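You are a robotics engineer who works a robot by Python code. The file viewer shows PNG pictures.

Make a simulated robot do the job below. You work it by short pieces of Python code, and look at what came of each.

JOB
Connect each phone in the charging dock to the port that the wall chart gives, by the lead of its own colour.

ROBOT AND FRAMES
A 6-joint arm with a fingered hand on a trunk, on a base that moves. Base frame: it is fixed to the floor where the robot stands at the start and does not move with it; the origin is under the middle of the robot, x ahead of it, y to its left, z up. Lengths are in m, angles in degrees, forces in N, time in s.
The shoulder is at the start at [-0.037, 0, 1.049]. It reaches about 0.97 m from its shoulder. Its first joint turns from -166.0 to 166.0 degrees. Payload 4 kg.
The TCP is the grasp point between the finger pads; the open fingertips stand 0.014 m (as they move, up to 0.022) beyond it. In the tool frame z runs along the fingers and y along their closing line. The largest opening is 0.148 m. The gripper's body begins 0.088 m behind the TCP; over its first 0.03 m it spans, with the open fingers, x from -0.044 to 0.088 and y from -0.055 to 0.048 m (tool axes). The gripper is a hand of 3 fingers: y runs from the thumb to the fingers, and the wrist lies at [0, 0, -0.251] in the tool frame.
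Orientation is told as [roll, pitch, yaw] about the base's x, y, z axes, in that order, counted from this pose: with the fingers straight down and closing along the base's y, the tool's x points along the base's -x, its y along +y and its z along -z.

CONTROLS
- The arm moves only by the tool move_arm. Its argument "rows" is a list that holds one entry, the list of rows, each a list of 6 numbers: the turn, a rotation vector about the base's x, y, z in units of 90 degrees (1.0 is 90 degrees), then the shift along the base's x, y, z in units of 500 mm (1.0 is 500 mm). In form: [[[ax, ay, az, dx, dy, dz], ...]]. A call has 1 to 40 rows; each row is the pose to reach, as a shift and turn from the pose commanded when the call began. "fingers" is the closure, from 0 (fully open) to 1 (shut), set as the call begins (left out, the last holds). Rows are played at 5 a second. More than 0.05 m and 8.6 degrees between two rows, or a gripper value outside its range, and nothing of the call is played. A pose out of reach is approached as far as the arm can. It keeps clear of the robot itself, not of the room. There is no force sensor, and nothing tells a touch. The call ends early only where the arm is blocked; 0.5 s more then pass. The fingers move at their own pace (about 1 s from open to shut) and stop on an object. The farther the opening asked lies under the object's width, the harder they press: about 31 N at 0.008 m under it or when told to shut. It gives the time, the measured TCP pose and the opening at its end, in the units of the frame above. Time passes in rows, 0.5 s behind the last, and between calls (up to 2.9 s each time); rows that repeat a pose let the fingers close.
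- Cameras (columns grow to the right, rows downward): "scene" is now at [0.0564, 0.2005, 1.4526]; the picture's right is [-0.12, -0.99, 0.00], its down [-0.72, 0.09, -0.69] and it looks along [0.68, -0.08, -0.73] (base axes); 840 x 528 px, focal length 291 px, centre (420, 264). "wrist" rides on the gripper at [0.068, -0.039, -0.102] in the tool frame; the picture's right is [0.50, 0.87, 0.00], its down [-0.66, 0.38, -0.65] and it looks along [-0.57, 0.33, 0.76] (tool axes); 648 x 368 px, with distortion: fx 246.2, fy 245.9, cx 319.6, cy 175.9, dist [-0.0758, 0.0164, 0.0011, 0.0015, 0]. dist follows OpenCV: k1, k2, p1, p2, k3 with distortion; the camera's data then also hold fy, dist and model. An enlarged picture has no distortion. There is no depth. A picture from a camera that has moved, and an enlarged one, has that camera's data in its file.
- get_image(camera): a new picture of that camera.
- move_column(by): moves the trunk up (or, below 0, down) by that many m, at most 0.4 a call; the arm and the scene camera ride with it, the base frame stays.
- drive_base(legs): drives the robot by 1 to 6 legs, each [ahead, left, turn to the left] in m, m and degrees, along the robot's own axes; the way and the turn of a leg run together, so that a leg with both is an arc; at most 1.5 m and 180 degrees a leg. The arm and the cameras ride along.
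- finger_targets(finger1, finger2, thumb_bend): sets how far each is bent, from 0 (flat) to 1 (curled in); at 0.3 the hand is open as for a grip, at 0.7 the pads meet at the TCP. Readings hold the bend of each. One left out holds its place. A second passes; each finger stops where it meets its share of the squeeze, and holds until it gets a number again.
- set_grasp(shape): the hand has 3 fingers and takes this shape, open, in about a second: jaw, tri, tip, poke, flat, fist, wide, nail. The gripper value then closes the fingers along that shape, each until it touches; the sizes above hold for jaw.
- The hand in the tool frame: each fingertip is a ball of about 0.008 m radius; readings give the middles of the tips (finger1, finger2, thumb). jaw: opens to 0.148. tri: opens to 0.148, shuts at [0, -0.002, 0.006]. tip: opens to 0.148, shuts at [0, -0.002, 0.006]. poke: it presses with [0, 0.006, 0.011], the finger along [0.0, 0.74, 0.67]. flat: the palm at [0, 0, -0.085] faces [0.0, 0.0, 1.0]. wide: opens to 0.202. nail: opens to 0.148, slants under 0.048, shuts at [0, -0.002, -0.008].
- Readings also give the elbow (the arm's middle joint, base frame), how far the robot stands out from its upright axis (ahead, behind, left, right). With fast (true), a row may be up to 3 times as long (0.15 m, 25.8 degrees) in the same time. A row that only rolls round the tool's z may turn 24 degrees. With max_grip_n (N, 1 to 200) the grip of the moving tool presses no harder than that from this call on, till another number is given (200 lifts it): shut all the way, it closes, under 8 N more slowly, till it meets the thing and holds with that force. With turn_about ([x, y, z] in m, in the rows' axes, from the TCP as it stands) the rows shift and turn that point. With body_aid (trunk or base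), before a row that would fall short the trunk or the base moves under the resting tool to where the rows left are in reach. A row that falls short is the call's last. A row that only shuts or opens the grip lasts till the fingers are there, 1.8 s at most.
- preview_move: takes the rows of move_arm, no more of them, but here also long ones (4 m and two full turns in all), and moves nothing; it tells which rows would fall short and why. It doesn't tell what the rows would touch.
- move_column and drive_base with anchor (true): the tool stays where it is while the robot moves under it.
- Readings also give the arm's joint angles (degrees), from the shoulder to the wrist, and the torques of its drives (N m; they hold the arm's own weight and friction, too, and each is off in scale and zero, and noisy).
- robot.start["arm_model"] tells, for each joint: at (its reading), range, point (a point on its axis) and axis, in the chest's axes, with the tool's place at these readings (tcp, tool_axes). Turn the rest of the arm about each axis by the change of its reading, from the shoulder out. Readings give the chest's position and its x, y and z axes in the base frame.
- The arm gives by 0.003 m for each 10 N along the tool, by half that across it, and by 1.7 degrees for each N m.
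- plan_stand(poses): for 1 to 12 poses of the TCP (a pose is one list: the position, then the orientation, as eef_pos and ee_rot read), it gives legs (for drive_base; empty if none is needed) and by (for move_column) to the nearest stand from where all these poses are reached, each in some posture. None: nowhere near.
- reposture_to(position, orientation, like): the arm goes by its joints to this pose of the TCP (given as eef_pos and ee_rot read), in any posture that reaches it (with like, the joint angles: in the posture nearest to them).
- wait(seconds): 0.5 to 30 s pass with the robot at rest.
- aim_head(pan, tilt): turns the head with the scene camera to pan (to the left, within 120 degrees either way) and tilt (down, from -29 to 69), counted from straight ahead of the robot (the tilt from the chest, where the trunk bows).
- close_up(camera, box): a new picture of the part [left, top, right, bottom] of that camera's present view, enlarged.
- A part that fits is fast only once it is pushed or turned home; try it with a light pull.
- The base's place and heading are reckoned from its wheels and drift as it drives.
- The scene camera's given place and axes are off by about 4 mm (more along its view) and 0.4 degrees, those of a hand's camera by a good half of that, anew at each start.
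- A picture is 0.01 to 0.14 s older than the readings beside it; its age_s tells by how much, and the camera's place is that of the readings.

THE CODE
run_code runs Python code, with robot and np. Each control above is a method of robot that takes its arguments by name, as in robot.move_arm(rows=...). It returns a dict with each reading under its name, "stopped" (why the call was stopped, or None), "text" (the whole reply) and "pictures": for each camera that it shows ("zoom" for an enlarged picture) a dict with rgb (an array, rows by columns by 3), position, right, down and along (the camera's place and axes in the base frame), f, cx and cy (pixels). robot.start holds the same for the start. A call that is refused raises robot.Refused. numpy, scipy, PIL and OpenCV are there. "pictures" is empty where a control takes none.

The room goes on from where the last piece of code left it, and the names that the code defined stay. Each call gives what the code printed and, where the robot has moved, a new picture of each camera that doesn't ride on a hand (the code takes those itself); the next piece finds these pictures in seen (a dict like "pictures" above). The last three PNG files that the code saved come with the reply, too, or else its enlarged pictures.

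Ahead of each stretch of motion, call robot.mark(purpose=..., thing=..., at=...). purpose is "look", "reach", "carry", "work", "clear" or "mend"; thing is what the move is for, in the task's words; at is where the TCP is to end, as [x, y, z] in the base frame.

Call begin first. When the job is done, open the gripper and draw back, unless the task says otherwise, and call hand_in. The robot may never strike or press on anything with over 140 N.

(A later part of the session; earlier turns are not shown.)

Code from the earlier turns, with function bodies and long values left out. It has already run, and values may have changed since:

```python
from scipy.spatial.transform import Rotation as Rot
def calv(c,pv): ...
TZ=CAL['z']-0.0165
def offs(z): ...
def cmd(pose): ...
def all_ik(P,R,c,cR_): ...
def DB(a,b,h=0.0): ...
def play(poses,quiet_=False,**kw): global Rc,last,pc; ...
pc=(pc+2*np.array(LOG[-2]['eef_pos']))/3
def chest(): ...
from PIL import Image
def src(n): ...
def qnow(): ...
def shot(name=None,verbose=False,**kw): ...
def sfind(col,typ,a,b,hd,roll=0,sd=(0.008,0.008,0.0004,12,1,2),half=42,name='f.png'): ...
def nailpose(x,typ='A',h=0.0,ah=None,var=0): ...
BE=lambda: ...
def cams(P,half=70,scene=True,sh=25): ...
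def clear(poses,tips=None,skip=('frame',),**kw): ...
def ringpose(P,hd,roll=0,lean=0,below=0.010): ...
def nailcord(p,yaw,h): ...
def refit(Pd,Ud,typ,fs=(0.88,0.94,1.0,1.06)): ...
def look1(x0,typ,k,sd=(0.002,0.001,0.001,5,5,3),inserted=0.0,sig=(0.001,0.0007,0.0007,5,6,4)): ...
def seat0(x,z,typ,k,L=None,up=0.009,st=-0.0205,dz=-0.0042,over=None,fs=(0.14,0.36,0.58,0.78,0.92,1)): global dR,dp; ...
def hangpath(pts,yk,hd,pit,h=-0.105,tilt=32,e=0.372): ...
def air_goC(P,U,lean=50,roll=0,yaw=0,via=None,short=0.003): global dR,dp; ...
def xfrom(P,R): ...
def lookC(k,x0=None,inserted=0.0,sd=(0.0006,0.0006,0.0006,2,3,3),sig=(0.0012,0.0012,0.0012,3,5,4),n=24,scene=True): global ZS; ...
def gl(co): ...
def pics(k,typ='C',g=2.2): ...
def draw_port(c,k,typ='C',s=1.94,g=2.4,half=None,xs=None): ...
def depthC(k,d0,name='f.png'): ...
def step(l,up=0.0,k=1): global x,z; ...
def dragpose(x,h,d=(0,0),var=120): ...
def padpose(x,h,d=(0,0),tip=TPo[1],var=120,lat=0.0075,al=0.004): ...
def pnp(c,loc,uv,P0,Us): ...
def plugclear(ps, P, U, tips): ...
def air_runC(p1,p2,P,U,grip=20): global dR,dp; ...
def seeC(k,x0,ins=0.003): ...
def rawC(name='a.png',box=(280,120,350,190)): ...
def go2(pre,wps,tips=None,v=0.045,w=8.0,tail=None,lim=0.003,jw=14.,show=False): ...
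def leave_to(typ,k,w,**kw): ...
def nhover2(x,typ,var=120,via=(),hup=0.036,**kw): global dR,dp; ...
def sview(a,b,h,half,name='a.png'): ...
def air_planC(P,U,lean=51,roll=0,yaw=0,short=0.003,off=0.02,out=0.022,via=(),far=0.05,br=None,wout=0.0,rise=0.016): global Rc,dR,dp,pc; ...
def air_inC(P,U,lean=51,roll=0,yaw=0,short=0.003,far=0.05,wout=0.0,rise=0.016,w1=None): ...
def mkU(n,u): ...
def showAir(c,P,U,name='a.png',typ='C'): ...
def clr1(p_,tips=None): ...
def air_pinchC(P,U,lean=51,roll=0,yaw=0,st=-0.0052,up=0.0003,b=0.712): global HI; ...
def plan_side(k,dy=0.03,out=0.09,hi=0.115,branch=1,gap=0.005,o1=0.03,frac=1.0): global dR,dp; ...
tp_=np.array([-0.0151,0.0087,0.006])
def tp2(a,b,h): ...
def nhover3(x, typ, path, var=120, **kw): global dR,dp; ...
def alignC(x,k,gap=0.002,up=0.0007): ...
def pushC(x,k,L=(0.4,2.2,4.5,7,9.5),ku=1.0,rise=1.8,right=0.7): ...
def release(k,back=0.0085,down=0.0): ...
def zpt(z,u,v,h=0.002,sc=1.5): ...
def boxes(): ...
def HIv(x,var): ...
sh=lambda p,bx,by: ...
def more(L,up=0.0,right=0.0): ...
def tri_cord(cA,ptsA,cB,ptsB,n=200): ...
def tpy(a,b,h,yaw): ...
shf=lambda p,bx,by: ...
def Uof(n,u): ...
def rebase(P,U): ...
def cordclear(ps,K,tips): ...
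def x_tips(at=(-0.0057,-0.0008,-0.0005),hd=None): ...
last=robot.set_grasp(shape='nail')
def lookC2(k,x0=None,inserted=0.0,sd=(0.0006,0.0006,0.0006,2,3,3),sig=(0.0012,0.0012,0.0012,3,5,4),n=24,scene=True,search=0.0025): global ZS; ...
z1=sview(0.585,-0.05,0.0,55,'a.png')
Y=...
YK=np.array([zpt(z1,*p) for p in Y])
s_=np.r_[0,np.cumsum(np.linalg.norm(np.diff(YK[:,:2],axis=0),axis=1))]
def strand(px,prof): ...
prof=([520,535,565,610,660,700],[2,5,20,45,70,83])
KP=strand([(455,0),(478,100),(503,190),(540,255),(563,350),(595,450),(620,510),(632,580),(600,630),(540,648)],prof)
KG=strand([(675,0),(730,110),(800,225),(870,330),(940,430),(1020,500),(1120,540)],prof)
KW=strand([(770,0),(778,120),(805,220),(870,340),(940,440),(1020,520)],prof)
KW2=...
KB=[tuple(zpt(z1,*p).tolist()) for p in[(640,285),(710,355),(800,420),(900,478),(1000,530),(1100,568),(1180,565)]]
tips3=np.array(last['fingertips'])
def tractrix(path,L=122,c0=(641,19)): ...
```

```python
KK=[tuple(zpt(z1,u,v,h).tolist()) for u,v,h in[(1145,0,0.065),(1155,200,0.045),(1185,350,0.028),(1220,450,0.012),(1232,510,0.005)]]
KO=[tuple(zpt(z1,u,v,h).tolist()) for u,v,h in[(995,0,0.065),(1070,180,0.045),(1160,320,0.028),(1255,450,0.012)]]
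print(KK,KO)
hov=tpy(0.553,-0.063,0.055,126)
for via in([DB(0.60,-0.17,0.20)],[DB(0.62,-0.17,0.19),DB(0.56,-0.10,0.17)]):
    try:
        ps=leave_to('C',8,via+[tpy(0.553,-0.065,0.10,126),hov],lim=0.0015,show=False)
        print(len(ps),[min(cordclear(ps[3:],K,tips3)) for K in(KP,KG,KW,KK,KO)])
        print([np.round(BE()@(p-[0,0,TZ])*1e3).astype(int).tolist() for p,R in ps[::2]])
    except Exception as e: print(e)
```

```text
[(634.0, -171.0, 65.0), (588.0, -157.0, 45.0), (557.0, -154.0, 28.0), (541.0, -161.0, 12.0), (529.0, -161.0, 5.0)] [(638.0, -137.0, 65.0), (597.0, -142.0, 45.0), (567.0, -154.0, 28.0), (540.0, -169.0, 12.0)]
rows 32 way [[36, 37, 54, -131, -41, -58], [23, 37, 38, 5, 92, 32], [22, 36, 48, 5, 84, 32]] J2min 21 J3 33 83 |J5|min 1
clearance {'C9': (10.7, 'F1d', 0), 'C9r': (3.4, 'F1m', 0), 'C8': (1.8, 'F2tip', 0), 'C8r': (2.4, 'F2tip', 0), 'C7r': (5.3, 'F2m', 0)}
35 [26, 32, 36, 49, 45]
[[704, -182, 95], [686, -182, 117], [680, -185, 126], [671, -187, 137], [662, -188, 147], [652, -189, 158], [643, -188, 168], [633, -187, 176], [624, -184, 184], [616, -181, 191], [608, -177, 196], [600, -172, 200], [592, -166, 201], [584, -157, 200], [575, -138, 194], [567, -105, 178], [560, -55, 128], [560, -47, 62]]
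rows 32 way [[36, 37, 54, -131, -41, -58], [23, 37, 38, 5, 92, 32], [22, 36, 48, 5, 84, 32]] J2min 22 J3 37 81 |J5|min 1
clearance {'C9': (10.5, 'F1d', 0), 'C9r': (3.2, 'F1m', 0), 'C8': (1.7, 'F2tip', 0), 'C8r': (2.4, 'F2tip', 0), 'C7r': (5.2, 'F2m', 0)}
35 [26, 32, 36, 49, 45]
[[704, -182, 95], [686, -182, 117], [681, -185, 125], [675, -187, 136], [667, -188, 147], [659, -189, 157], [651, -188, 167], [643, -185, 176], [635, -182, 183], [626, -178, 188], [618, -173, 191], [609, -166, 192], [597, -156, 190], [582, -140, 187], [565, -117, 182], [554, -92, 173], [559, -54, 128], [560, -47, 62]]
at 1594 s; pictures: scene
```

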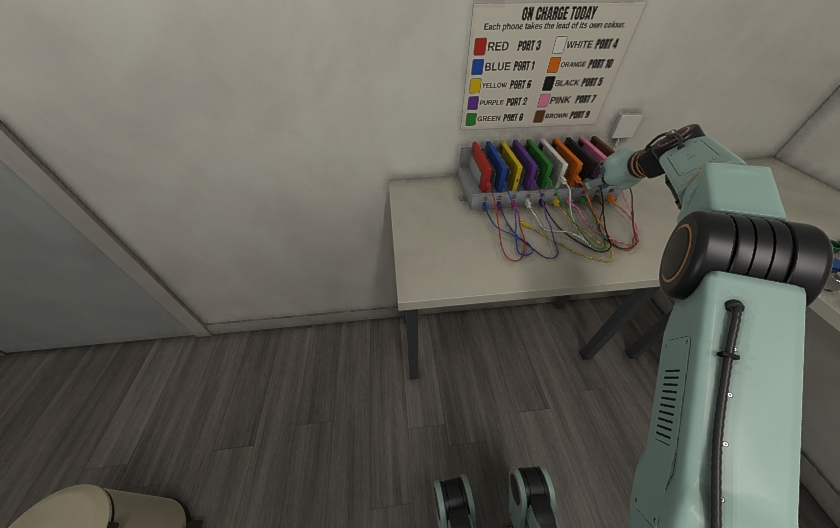

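```python
dp,dR=np.array([0,0,0.0003]),np.eye(3)
hov=tpy(0.552,-0.063,0.045,126)
ps=leave_to('C',8,[DB(0.62,-0.17,0.19),DB(0.56,-0.10,0.17),tpy(0.552,-0.065,0.10,126),hov],lim=0.0015)
robot.mark(purpose='reach',thing='yellow lead, cord near its phone plug',at=hov[0].tolist())
play(ps)
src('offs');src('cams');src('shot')
cs=cams(DB(0.55,-0.06,0.0),scene=False);dp,dR=offs(cs[0]);print(dp,Rot.from_matrix(dR).as_rotvec(degrees=True))
z2=sview(0.55,-0.06,0.01,40,'b.png')
```

```text
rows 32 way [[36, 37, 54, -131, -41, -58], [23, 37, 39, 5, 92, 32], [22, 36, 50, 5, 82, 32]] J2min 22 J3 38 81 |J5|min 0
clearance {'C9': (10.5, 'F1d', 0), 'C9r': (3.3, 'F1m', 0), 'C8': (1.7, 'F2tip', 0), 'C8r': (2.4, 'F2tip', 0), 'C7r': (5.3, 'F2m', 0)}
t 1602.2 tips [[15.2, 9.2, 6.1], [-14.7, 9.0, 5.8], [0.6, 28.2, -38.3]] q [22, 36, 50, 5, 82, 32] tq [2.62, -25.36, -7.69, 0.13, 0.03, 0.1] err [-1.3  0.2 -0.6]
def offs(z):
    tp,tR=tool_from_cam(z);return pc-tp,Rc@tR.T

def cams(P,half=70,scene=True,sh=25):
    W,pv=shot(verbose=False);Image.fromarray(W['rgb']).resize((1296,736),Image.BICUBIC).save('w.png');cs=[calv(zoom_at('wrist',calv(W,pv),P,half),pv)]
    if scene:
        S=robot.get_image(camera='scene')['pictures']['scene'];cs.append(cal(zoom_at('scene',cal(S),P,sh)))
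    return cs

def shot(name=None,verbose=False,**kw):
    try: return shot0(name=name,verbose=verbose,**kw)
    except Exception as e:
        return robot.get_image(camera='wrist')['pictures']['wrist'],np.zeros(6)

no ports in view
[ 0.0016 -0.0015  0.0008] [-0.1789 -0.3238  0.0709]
at 1602 s; pictures: scene, w.png, b.png
```

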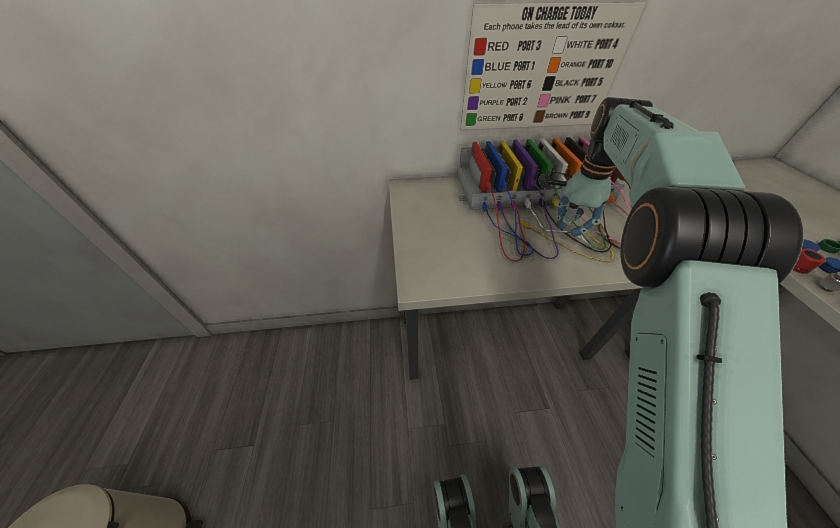

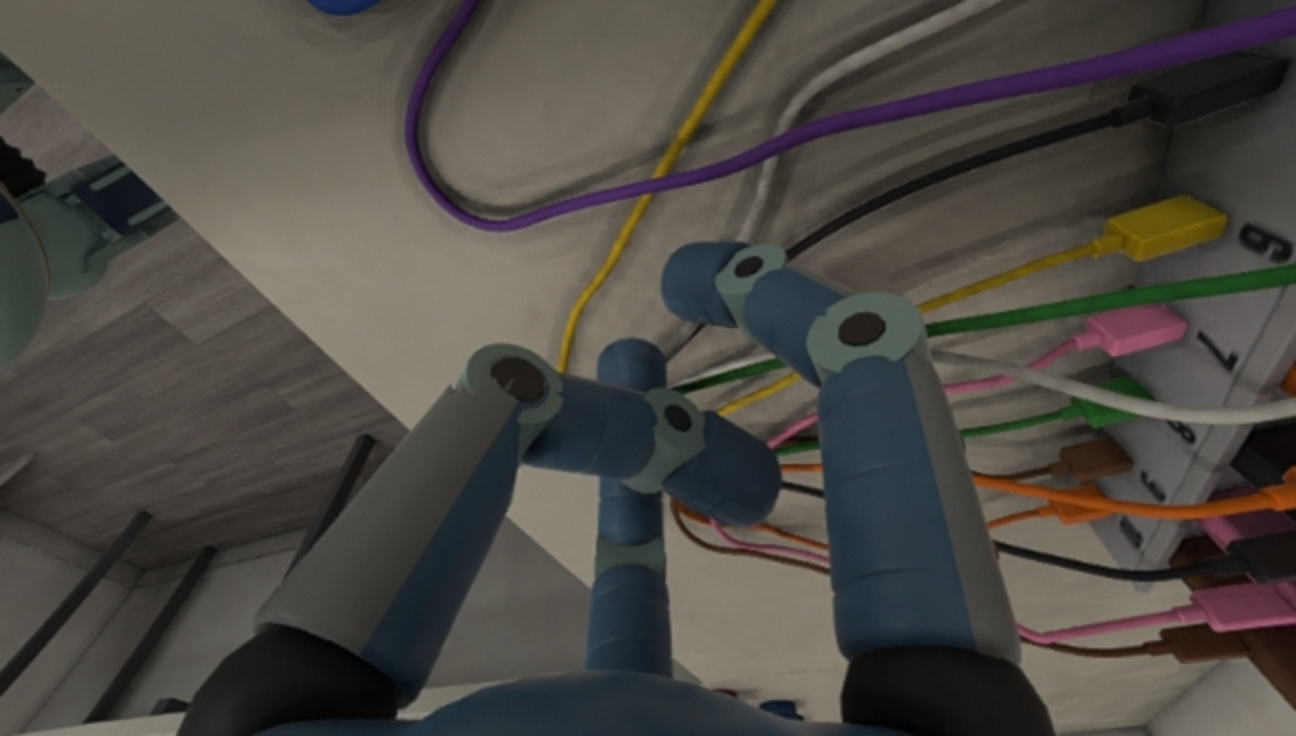

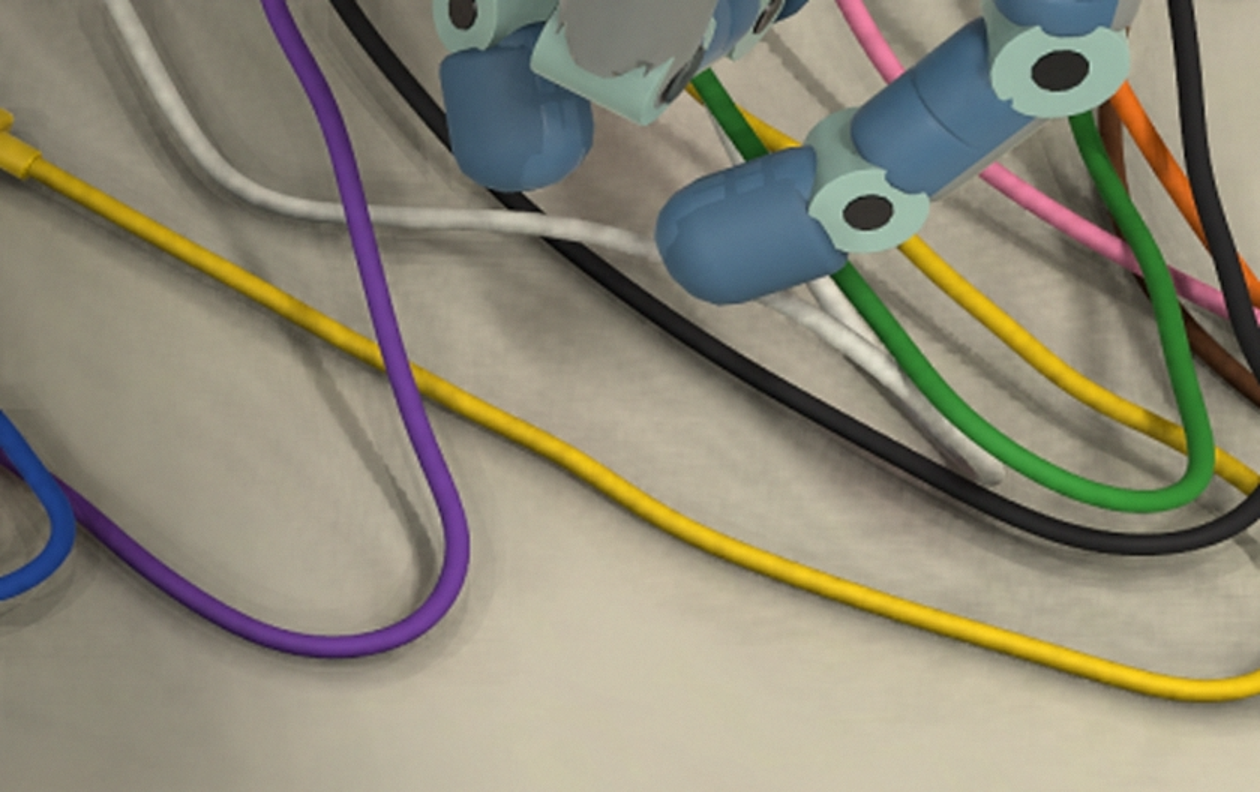

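```python
W,pv=shot(verbose=False);Wc=calv(W,pv)
A_=[(270,0),(325,120),(355,220),(385,340),(420,440),(450,510),(457,560),(430,620)]
B_=[(1290,22),(1100,68),(900,110),(800,135),(720,168),(655,185),(570,203),(500,225),(450,205),(415,150),(420,80)]
T=tri_cord(z2,[np.array(a)/1.5 for a in A_],Wc,np.array(B_)/2);print(np.round(T,1))
KP=[tuple(t[:3]) for t in T]
print([zpt(Wc,u,v,0.002,sc=2).tolist() for u,v in[(765,5),(700,110),(640,205),(600,275),(570,330)]])
path=[(552,-63,0.028,126),(552,-63,0.016,126),(551,-62.5,0.0106,126),(540,-60,0.0106,121),(527,-57,0.0106,113),(512,-56,0.0106,106),(496,-57,0.0106,103),(480,-61,0.0106,103)]
ps=[tpy(a*1e-3,b*1e-3,h,y) for a,b,h,y in path]
for n,K in dict(P=KP,G=KG,W=KW,W2=KW2,B=KB,Y=[tuple(y) for y in YK[:12]]).items(): print(n,cordclear(ps,K,tips3))
print(clear(ps))
```

```text
no ports in view
[[619.2 -19.6  39.3   0.1]
 [596.4 -21.5  32.4   0.1]
 [582.7 -24.   22.5   0. ]
 [564.9 -24.8  12.3   0.1]
 [526.8  -8.2  27.5   0. ]
 [523.9 -16.3  14.5   0.1]
 [520.2 -18.5   7.1   0. ]
 [512.  -12.1   2.9   0.2]]
[[616.0, 2.0, 2.0], [592.0, -15.0, 2.0], [565.0, -34.0, 2.0], [542.0, -53.0, 2.0], [521.0, -70.0, 2.0]]
P [14, 10, 9, 10, 13, 18, 25, 30]
G [21, 14, 13, 20, 21, 25, 32, 37]
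W [19, 13, 11, 20, 24, 26, 30, 36]
W2 [17, 8, 6, 11, 15, 23, 33, 42]
B [27, 18, 16, 23, 27, 28, 32, 36]
Y [22, 13, 9, 3, 0, -1, 2, 7]
clearance {'table': (3.3, 'F1tip', 2)}
{'table': (np.float64(0.0033259444379180117), np.str_('F1tip'), 2)}
at 1602 s; pictures: none, as the robot has not moved
```

```python
robot.mark(purpose='work',thing='yellow lead, rake its cord out from under the purple one',at=ps[-1][0].tolist())
play(ps)
z2=sview(0.55,-0.05,0.0,48,'b.png');W,pv=shot(verbose=False);Image.fromarray(W['rgb']).resize((1296,736),Image.BICUBIC).save('w.png')
```

```text
t 1604.4 tips [[15.2, 9.2, 6.1], [-13.8, 8.9, 6.1], [0.6, 28.2, -38.3]] q [24, 25, 75, 6, 67, 51] tq [2.74, -21.61, -7.77, 0.02, 0.11, 0.07] err [ 0.8  0.1 -0.7]
no ports in view
at 1604 s; pictures: scene, b.png, w.png
```

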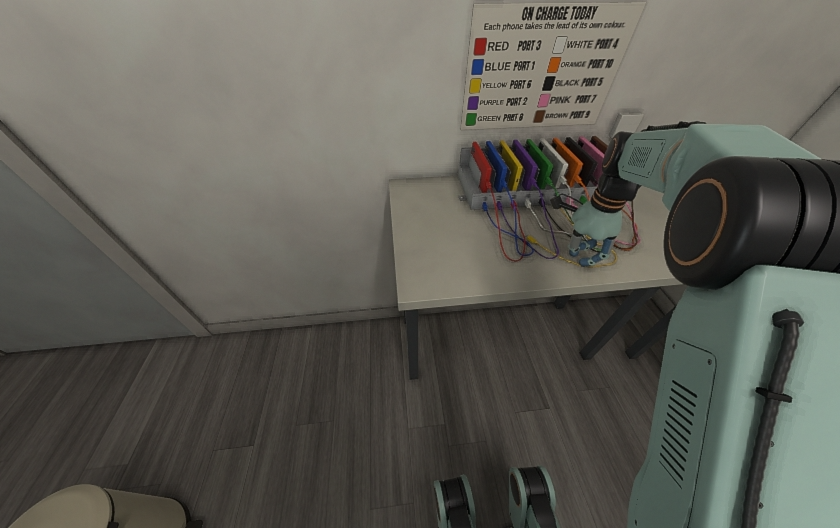

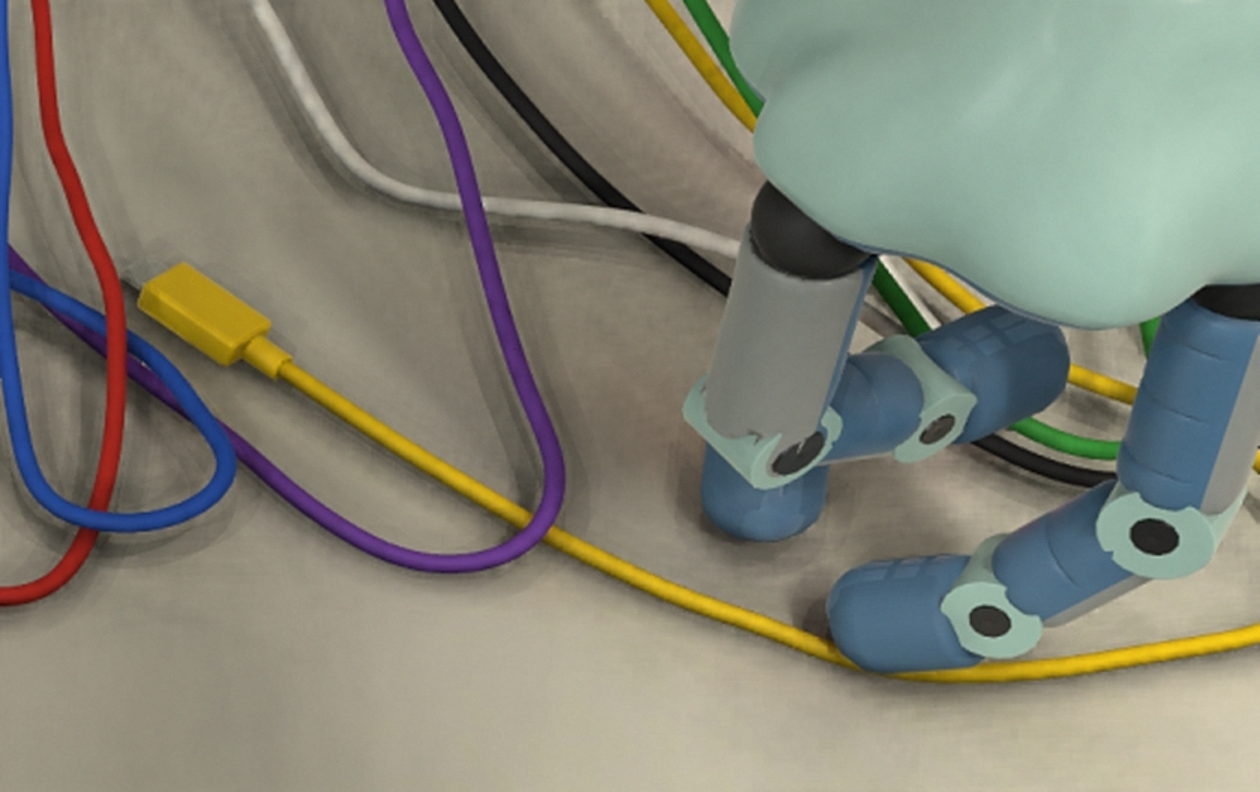

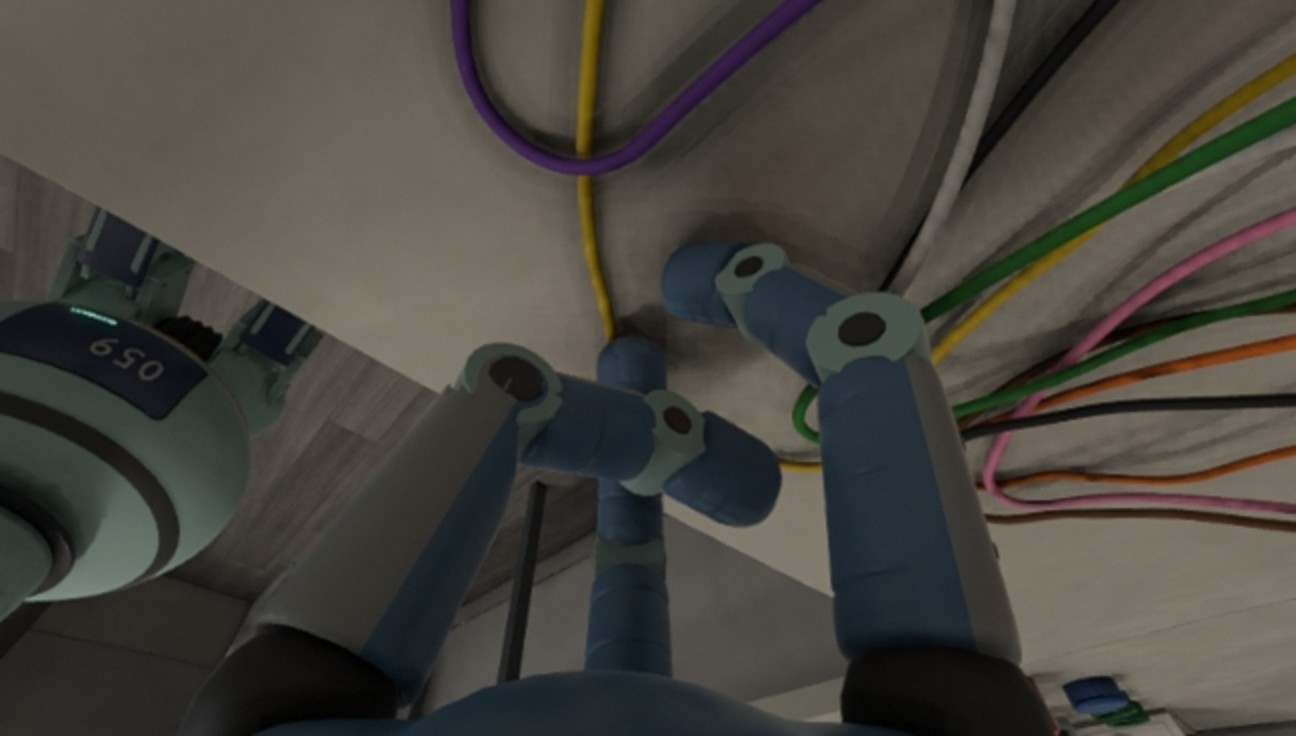

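```python
print(zpt(z2,205,313,0.004),[zpt(z2,*p).tolist() for p in[(530,525),(700,600),(850,660),(1000,675),(1250,637)]])
for r in tractrix([(476,-57),(430,-80),(421,-112),(419,-175)],L=128,c0=(575,22)): print(r)
path=[(468,-65,0.0106,104),(455,-71,0.0106,107),(443,-78,0.0106,110),(434,-87,0.0106,113),(429,-97,0.0106,116)]
ps=[tpy(a*1e-3,b*1e-3,h,y) for a,b,h,y in path]
robot.mark(purpose='work',thing='yellow lead, rake its cord out from under the purple one',at=ps[-1][0].tolist())
play(ps)
z2=sview(0.51,-0.06,0.0,58,'b.png');W,pv=shot(verbose=False);Image.fromarray(W['rgb']).resize((1296,736),Image.BICUBIC).save('w.png')
```

```text
[578.  26.   4.] [[517.0, -14.0, 2.0], [495.0, -37.0, 2.0], [477.0, -57.0, 2.0], [471.0, -82.0, 2.0], [475.0, -132.0, 2.0]]
([430.0, -80.0], [535.0, -7.0], 35, 283)
([421.0, -112.0], [514.0, -24.0], 43, 293)
([419.0, -175.0], [484.0, -64.0], 60, 305)
t 1605.9 tips [[15.2, 9.2, 6.1], [-13.8, 8.9, 6.1], [-0.2, 28.0, -37.9]] q [31, 20, 85, 8, 63, 31] tq [3.62, -20.79, -6.8, 0.14, 0.12, 0.21] err [0.1 0.9 0.1]
no ports in view
at 1606 s; pictures: scene, b.png, w.png
```

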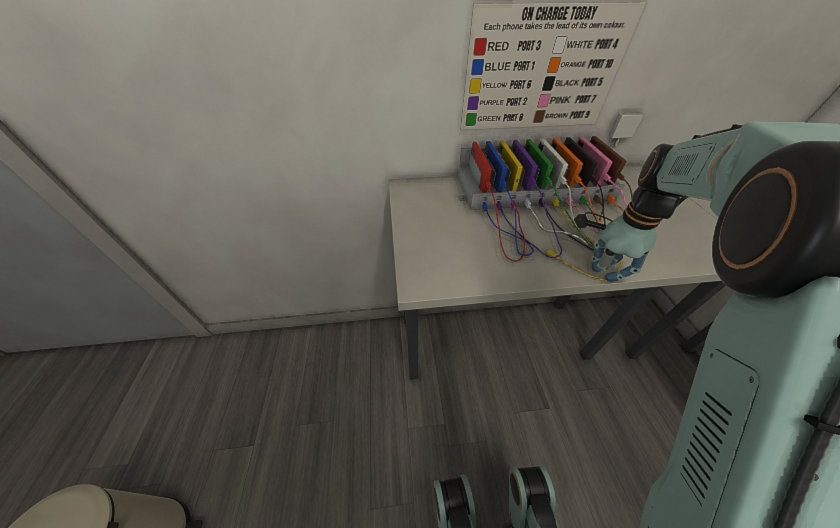

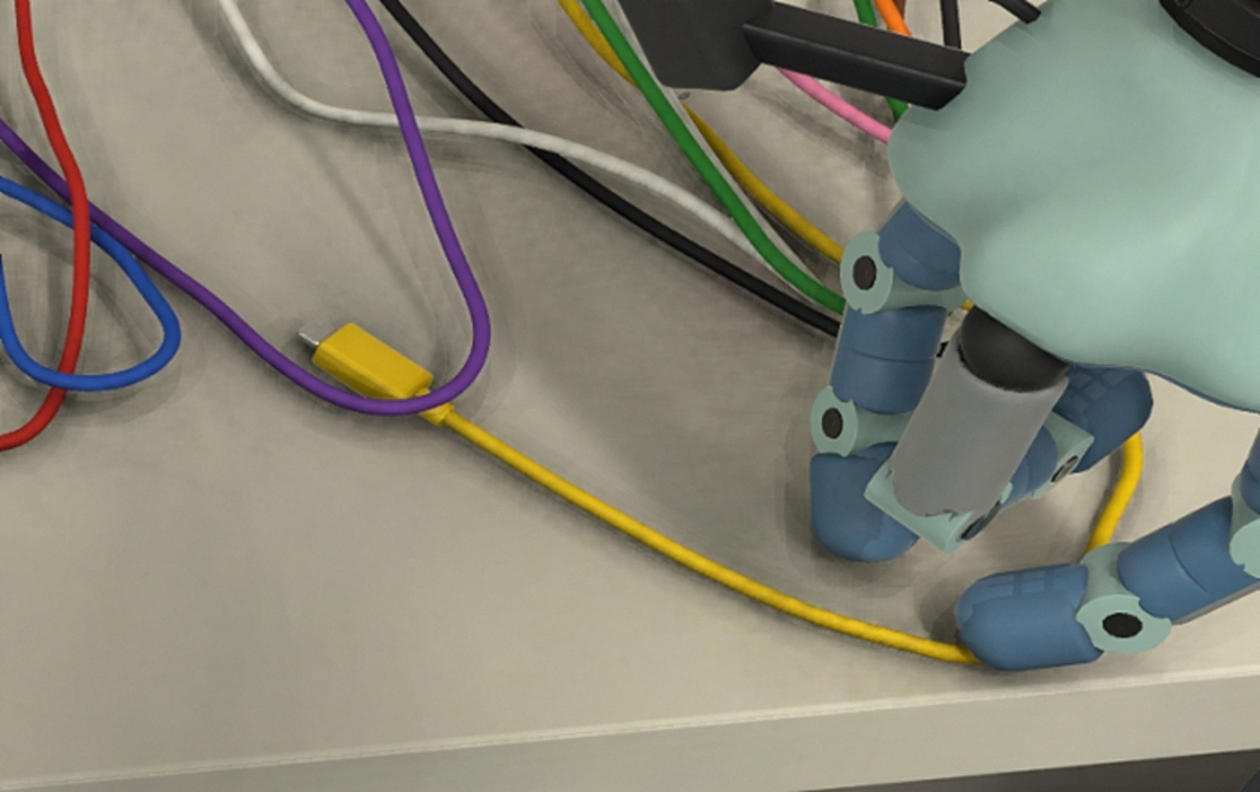

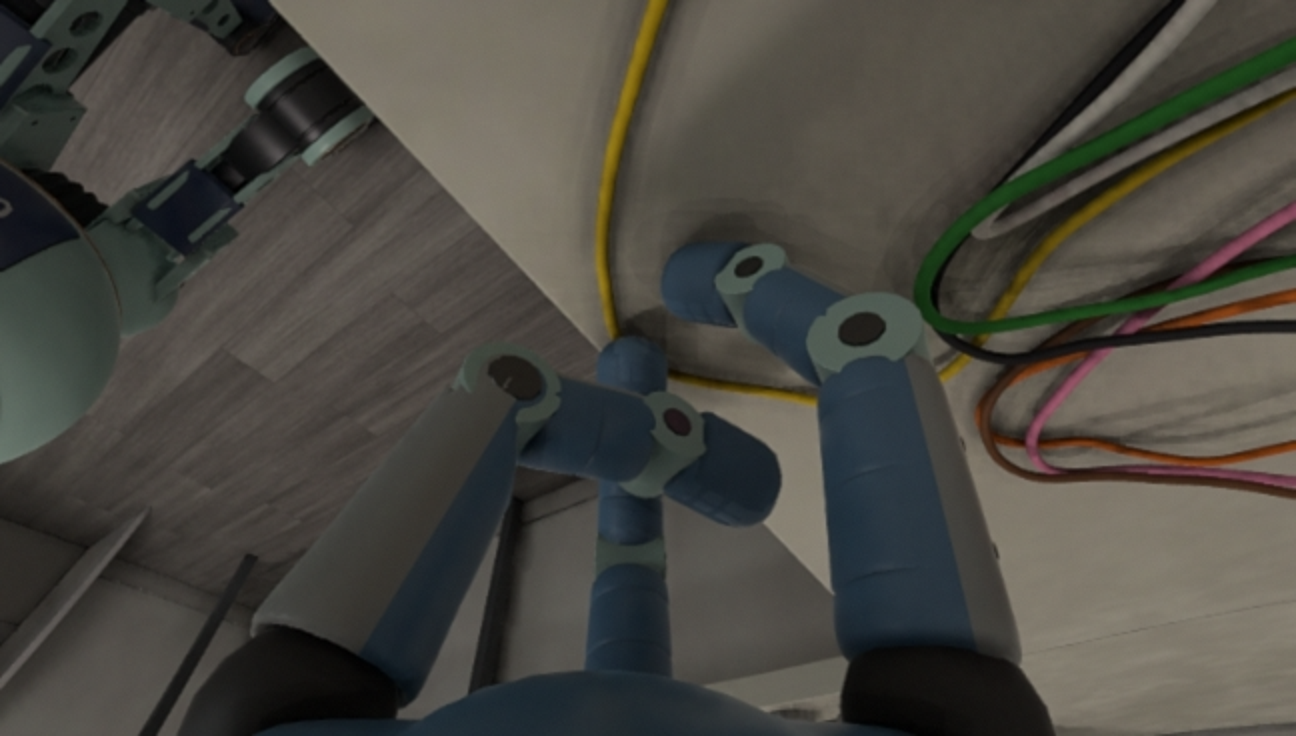

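```python
print(zpt(z2,372,360,0.004),[zpt(z2,*p).tolist() for p in[(600,510),(800,608),(975,657),(1100,540),(1132,450)]],'edge',[zpt(z2,*p,h=0).tolist() for p in[(600,727),(1100,681)]])
path=[(427,-107,0.0106,120),(426.5,-119,0.0106,124),(426.5,-132,0.0106,128)]
ps=[tpy(a*1e-3,b*1e-3,h,y) for a,b,h,y in path]
robot.mark(purpose='work',thing='yellow lead, rake its cord out from under the purple one',at=ps[-1][0].tolist())
play(ps)
z2=sview(0.50,-0.08,0.0,58,'b.png');W,pv=shot(verbose=False);Image.fromarray(W['rgb']).resize((1296,736),Image.BICUBIC).save('w.png')
```

```text
[524.  -4.   4.] [[476.0, -35.0, 2.0], [444.0, -64.0, 2.0], [428.0, -93.0, 2.0], [456.0, -138.0, 2.0], [480.0, -161.0, 2.0]] edge [[420.0, -9.0, 0.0], [420.0, -118.0, 0.0]]
t 1607.1 tips [[15.2, 9.2, 6.1], [-13.8, 8.9, 6.1], [0.2, 28.5, -38.0]] q [34, 22, 82, 8, 64, 15] tq [2.84, -20.88, -6.75, 0.02, 0.02, 0.13] err [ 0.4 -1.1  1.2]
no ports in view
at 1608 s; pictures: scene, b.png, w.png
```

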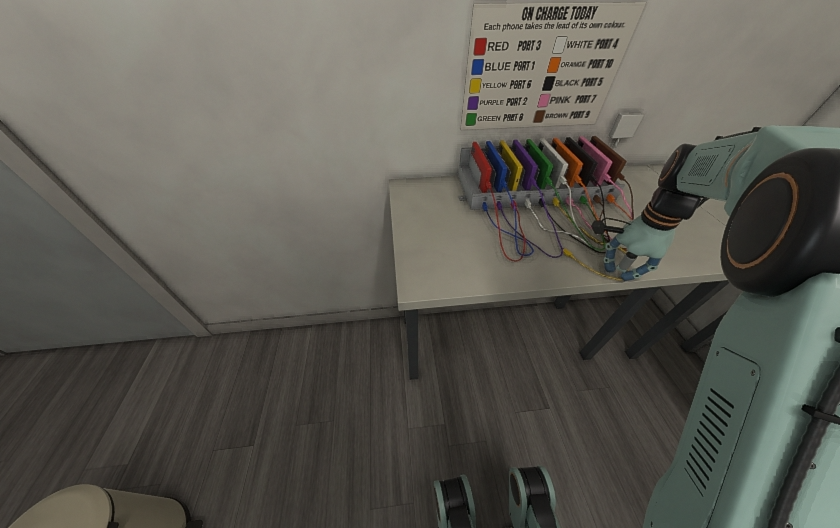

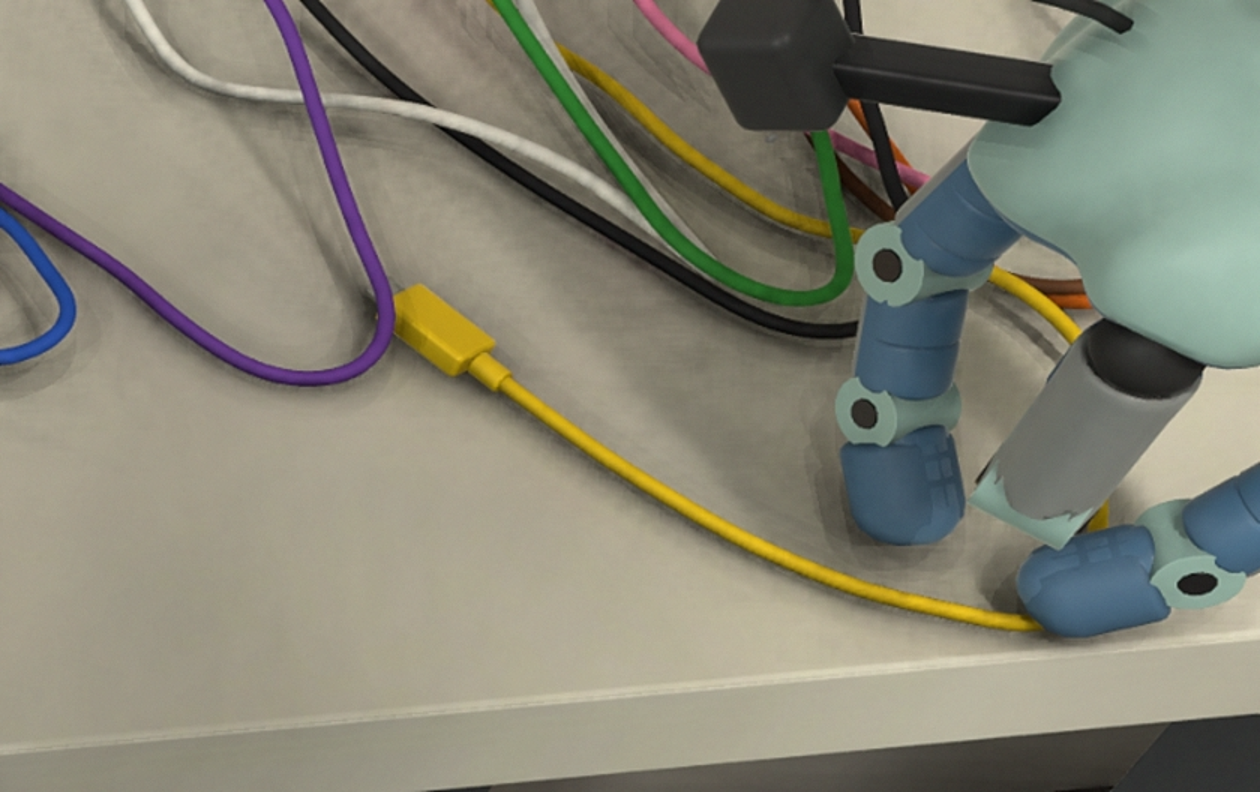

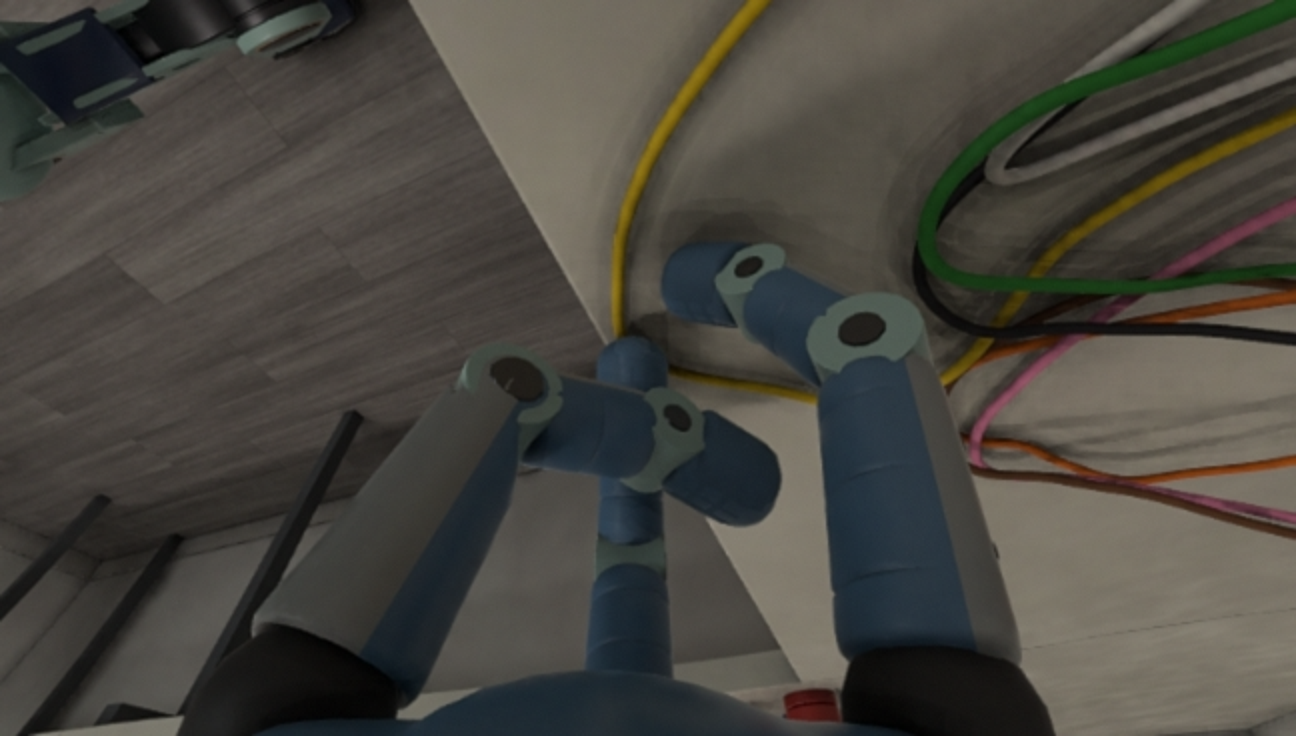

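```python
print(zpt(z2,443,330,0.004),[zpt(z2,*p).tolist() for p in[(620,468),(800,565),(1020,625),(1095,520),(1060,325),(900,245)]])
path=[(426.5,-142,0.0106,135),(426.5,-153,0.0106,142),(426.5,-164,0.0106,149),(426.5,-173,0.0106,155)]
ps=[tpy(a*1e-3,b*1e-3,h,y) for a,b,h,y in path];print(clear(ps))
robot.mark(purpose='work',thing='yellow lead, rake its cord out from under the purple one',at=ps[-1][0].tolist())
play(ps)
z2=sview(0.50,-0.10,0.0,58,'b.png');W,pv=shot(verbose=False);Image.fromarray(W['rgb']).resize((1296,736),Image.BICUBIC).save('w.png')
```

```text
[521. -45.   4.] [[478.0, -65.0, 2.0], [447.0, -89.0, 2.0], [426.0, -126.0, 2.0], [452.0, -159.0, 2.0], [509.0, -187.0, 2.0], [538.0, -166.0, 2.0]]
clearance {'table': (3.3, 'F1tip', 3)}
{'table': (np.float64(0.003270198613395177), np.str_('F1tip'), 3)}
t 1608.8 tips [[15.2, 9.2, 6.1], [-13.4, 7.3, 4.6], [0.2, 28.5, -38.0]] q [38, 25, 78, 9, 66, -16] tq [3.98, -21.45, -6.42, -0.07, -0.05, 0.18] err [-0.4 -1.4  0.7]
no ports in view
at 1609 s; pictures: scene, b.png, w.png
```

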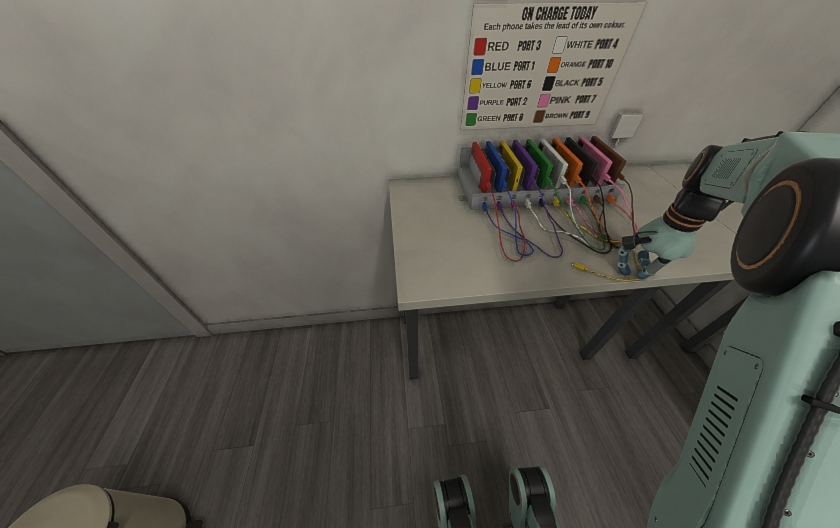

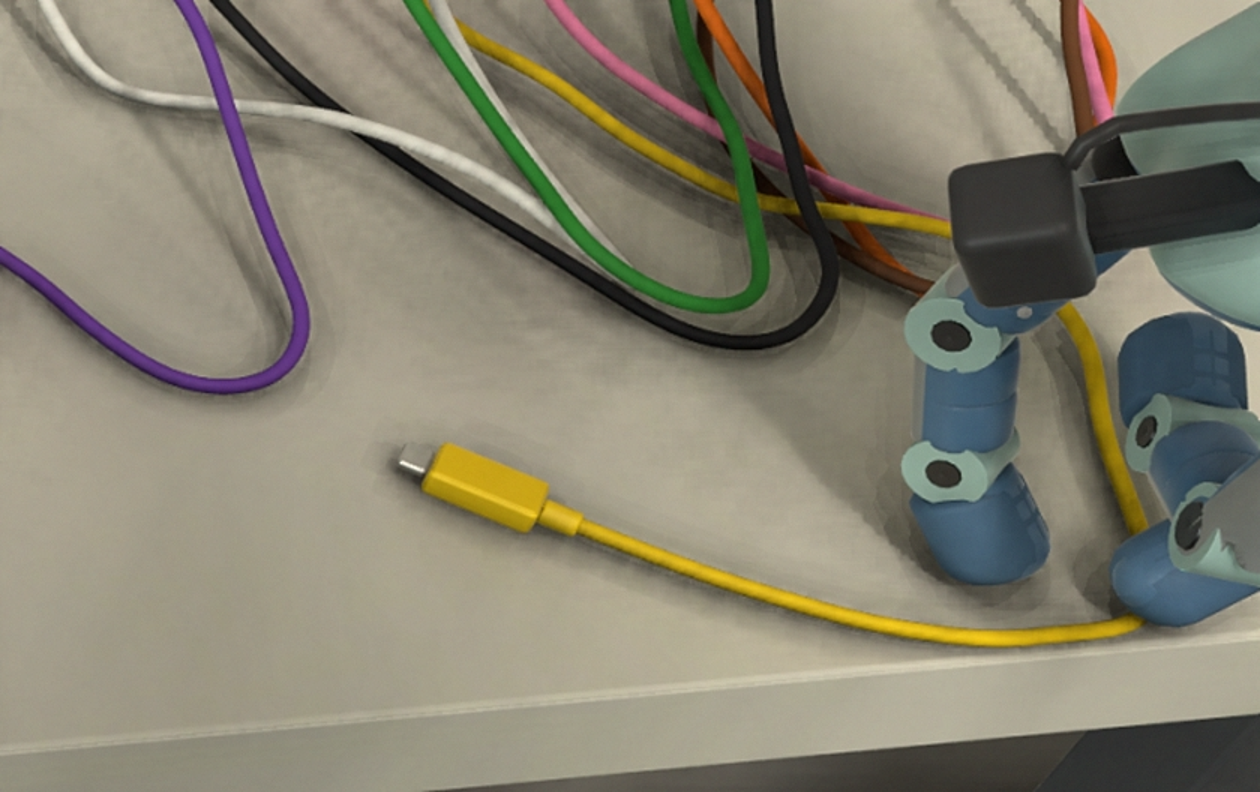

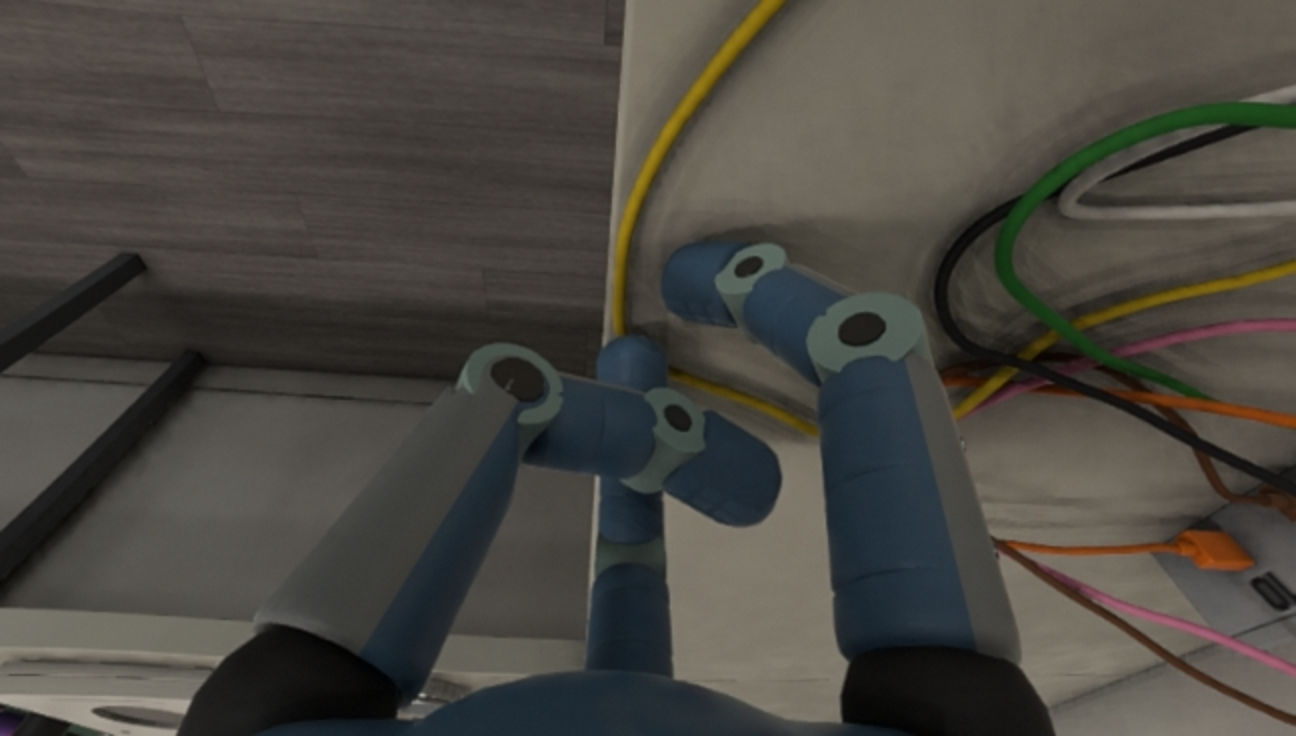

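```python
print(zpt(z2,485,487,0.004),zpt(z2,410,460,0.004),zpt(z2,580,525,0.003))
xc=sfind('yellow','C',0.475,-0.053,55)
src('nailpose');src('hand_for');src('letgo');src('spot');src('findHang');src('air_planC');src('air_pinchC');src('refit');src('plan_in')
dp,dR=np.array([0,0,0.0003]),np.eye(3)
tg=cmd(nailpose(xc,'C',h=0.075,var=120));print([np.round(q) for q in all_ik(tg[0],tg[1],*chest())],np.round(qnow()))
```

```text
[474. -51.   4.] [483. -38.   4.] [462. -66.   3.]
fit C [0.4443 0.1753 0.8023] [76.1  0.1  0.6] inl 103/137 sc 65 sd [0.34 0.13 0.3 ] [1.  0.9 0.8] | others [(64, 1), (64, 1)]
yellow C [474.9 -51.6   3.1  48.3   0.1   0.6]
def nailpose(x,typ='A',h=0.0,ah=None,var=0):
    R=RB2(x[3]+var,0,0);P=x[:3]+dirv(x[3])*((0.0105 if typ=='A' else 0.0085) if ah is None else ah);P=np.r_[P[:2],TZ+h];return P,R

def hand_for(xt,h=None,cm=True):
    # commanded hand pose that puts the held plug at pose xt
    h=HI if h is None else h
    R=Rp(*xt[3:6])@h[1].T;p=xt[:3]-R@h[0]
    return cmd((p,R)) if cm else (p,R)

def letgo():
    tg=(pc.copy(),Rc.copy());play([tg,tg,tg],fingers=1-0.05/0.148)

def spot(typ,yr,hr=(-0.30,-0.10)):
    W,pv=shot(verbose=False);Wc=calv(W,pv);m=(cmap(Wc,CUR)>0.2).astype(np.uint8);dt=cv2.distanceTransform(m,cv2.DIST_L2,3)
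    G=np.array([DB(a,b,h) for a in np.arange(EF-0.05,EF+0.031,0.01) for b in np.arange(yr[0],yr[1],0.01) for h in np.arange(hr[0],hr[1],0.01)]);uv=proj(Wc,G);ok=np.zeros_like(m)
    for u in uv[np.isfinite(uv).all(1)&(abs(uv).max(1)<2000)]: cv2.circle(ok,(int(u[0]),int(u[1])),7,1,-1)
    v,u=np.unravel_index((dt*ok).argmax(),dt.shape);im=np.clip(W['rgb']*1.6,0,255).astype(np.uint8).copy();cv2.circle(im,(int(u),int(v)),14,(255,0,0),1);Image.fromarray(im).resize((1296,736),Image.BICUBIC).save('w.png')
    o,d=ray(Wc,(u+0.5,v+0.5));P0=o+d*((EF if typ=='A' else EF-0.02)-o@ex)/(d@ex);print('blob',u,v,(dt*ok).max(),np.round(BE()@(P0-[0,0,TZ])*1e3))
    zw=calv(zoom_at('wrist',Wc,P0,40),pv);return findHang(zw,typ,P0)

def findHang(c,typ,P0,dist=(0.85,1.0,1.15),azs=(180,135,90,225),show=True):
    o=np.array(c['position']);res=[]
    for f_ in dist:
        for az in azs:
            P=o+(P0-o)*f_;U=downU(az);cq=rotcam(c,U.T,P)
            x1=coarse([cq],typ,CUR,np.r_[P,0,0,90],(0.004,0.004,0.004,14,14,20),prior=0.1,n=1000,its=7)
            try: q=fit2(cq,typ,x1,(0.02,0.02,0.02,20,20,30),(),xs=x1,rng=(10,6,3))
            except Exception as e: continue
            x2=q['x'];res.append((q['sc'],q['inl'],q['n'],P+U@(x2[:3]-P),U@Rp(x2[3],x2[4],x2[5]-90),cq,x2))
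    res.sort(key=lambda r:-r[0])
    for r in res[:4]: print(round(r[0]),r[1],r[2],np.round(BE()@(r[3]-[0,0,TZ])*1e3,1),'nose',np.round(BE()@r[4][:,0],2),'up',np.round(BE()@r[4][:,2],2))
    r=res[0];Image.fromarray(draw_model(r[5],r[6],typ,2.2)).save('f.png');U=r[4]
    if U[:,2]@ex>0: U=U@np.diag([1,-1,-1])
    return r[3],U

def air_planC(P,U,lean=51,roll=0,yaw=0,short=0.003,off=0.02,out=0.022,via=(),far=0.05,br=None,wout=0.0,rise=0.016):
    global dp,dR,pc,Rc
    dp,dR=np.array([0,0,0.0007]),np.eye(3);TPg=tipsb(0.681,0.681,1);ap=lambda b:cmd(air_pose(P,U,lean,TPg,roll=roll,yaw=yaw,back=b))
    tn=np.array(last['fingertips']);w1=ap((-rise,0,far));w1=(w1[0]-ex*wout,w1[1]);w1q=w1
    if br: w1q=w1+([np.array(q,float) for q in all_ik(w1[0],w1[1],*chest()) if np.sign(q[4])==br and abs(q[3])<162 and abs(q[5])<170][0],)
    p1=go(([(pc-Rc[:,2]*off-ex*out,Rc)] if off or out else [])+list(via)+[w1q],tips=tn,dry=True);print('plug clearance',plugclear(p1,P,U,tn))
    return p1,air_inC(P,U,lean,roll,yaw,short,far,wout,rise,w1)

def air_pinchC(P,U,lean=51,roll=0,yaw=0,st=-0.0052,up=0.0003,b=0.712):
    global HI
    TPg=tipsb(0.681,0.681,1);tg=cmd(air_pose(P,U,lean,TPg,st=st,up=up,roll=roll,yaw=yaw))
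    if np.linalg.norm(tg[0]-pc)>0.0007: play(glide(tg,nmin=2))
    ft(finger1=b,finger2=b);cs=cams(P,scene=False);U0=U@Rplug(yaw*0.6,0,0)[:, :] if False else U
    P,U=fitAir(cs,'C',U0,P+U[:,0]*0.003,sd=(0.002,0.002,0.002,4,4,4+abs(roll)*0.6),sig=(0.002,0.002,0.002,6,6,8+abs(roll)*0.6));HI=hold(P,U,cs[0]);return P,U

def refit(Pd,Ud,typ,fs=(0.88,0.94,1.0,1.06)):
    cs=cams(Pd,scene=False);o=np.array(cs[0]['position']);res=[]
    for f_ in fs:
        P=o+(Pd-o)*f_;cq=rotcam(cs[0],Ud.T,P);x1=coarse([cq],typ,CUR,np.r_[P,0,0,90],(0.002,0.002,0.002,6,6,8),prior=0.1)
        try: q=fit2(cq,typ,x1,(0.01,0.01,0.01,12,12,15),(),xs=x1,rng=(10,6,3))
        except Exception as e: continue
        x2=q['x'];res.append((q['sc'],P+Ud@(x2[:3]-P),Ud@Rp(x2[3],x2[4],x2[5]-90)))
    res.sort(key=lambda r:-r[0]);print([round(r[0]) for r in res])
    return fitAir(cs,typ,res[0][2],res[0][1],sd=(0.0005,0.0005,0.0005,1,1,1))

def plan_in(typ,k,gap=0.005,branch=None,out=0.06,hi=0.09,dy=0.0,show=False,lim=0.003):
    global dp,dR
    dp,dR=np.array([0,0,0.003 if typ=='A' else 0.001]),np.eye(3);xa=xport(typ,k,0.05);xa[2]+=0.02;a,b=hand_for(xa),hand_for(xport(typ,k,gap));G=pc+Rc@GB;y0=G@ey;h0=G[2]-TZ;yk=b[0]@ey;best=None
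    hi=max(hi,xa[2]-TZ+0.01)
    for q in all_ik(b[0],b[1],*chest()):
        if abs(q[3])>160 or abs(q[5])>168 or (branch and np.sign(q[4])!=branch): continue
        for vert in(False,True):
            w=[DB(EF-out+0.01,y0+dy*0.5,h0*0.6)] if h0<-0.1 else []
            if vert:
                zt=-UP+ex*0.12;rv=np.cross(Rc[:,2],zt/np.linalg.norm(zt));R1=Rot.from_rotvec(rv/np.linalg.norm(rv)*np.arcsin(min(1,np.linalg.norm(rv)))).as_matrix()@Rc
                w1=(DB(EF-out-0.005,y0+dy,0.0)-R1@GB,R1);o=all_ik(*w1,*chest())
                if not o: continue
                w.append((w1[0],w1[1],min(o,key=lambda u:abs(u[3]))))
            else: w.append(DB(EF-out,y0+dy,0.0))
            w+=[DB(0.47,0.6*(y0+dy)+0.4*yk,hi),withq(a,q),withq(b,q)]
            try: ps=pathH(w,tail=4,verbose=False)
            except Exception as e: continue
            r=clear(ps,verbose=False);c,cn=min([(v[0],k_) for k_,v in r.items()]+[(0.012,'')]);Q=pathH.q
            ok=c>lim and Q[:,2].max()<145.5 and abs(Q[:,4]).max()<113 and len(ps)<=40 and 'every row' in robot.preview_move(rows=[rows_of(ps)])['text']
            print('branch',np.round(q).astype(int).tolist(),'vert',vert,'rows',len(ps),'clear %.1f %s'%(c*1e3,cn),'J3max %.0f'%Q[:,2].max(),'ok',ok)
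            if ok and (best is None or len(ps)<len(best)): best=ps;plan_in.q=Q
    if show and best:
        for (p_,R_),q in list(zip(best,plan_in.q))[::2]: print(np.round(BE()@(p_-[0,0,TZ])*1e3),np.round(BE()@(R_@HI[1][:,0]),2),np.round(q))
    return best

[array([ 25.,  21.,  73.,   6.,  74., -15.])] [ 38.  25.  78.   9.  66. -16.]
at 1609 s; pictures: f.png
```

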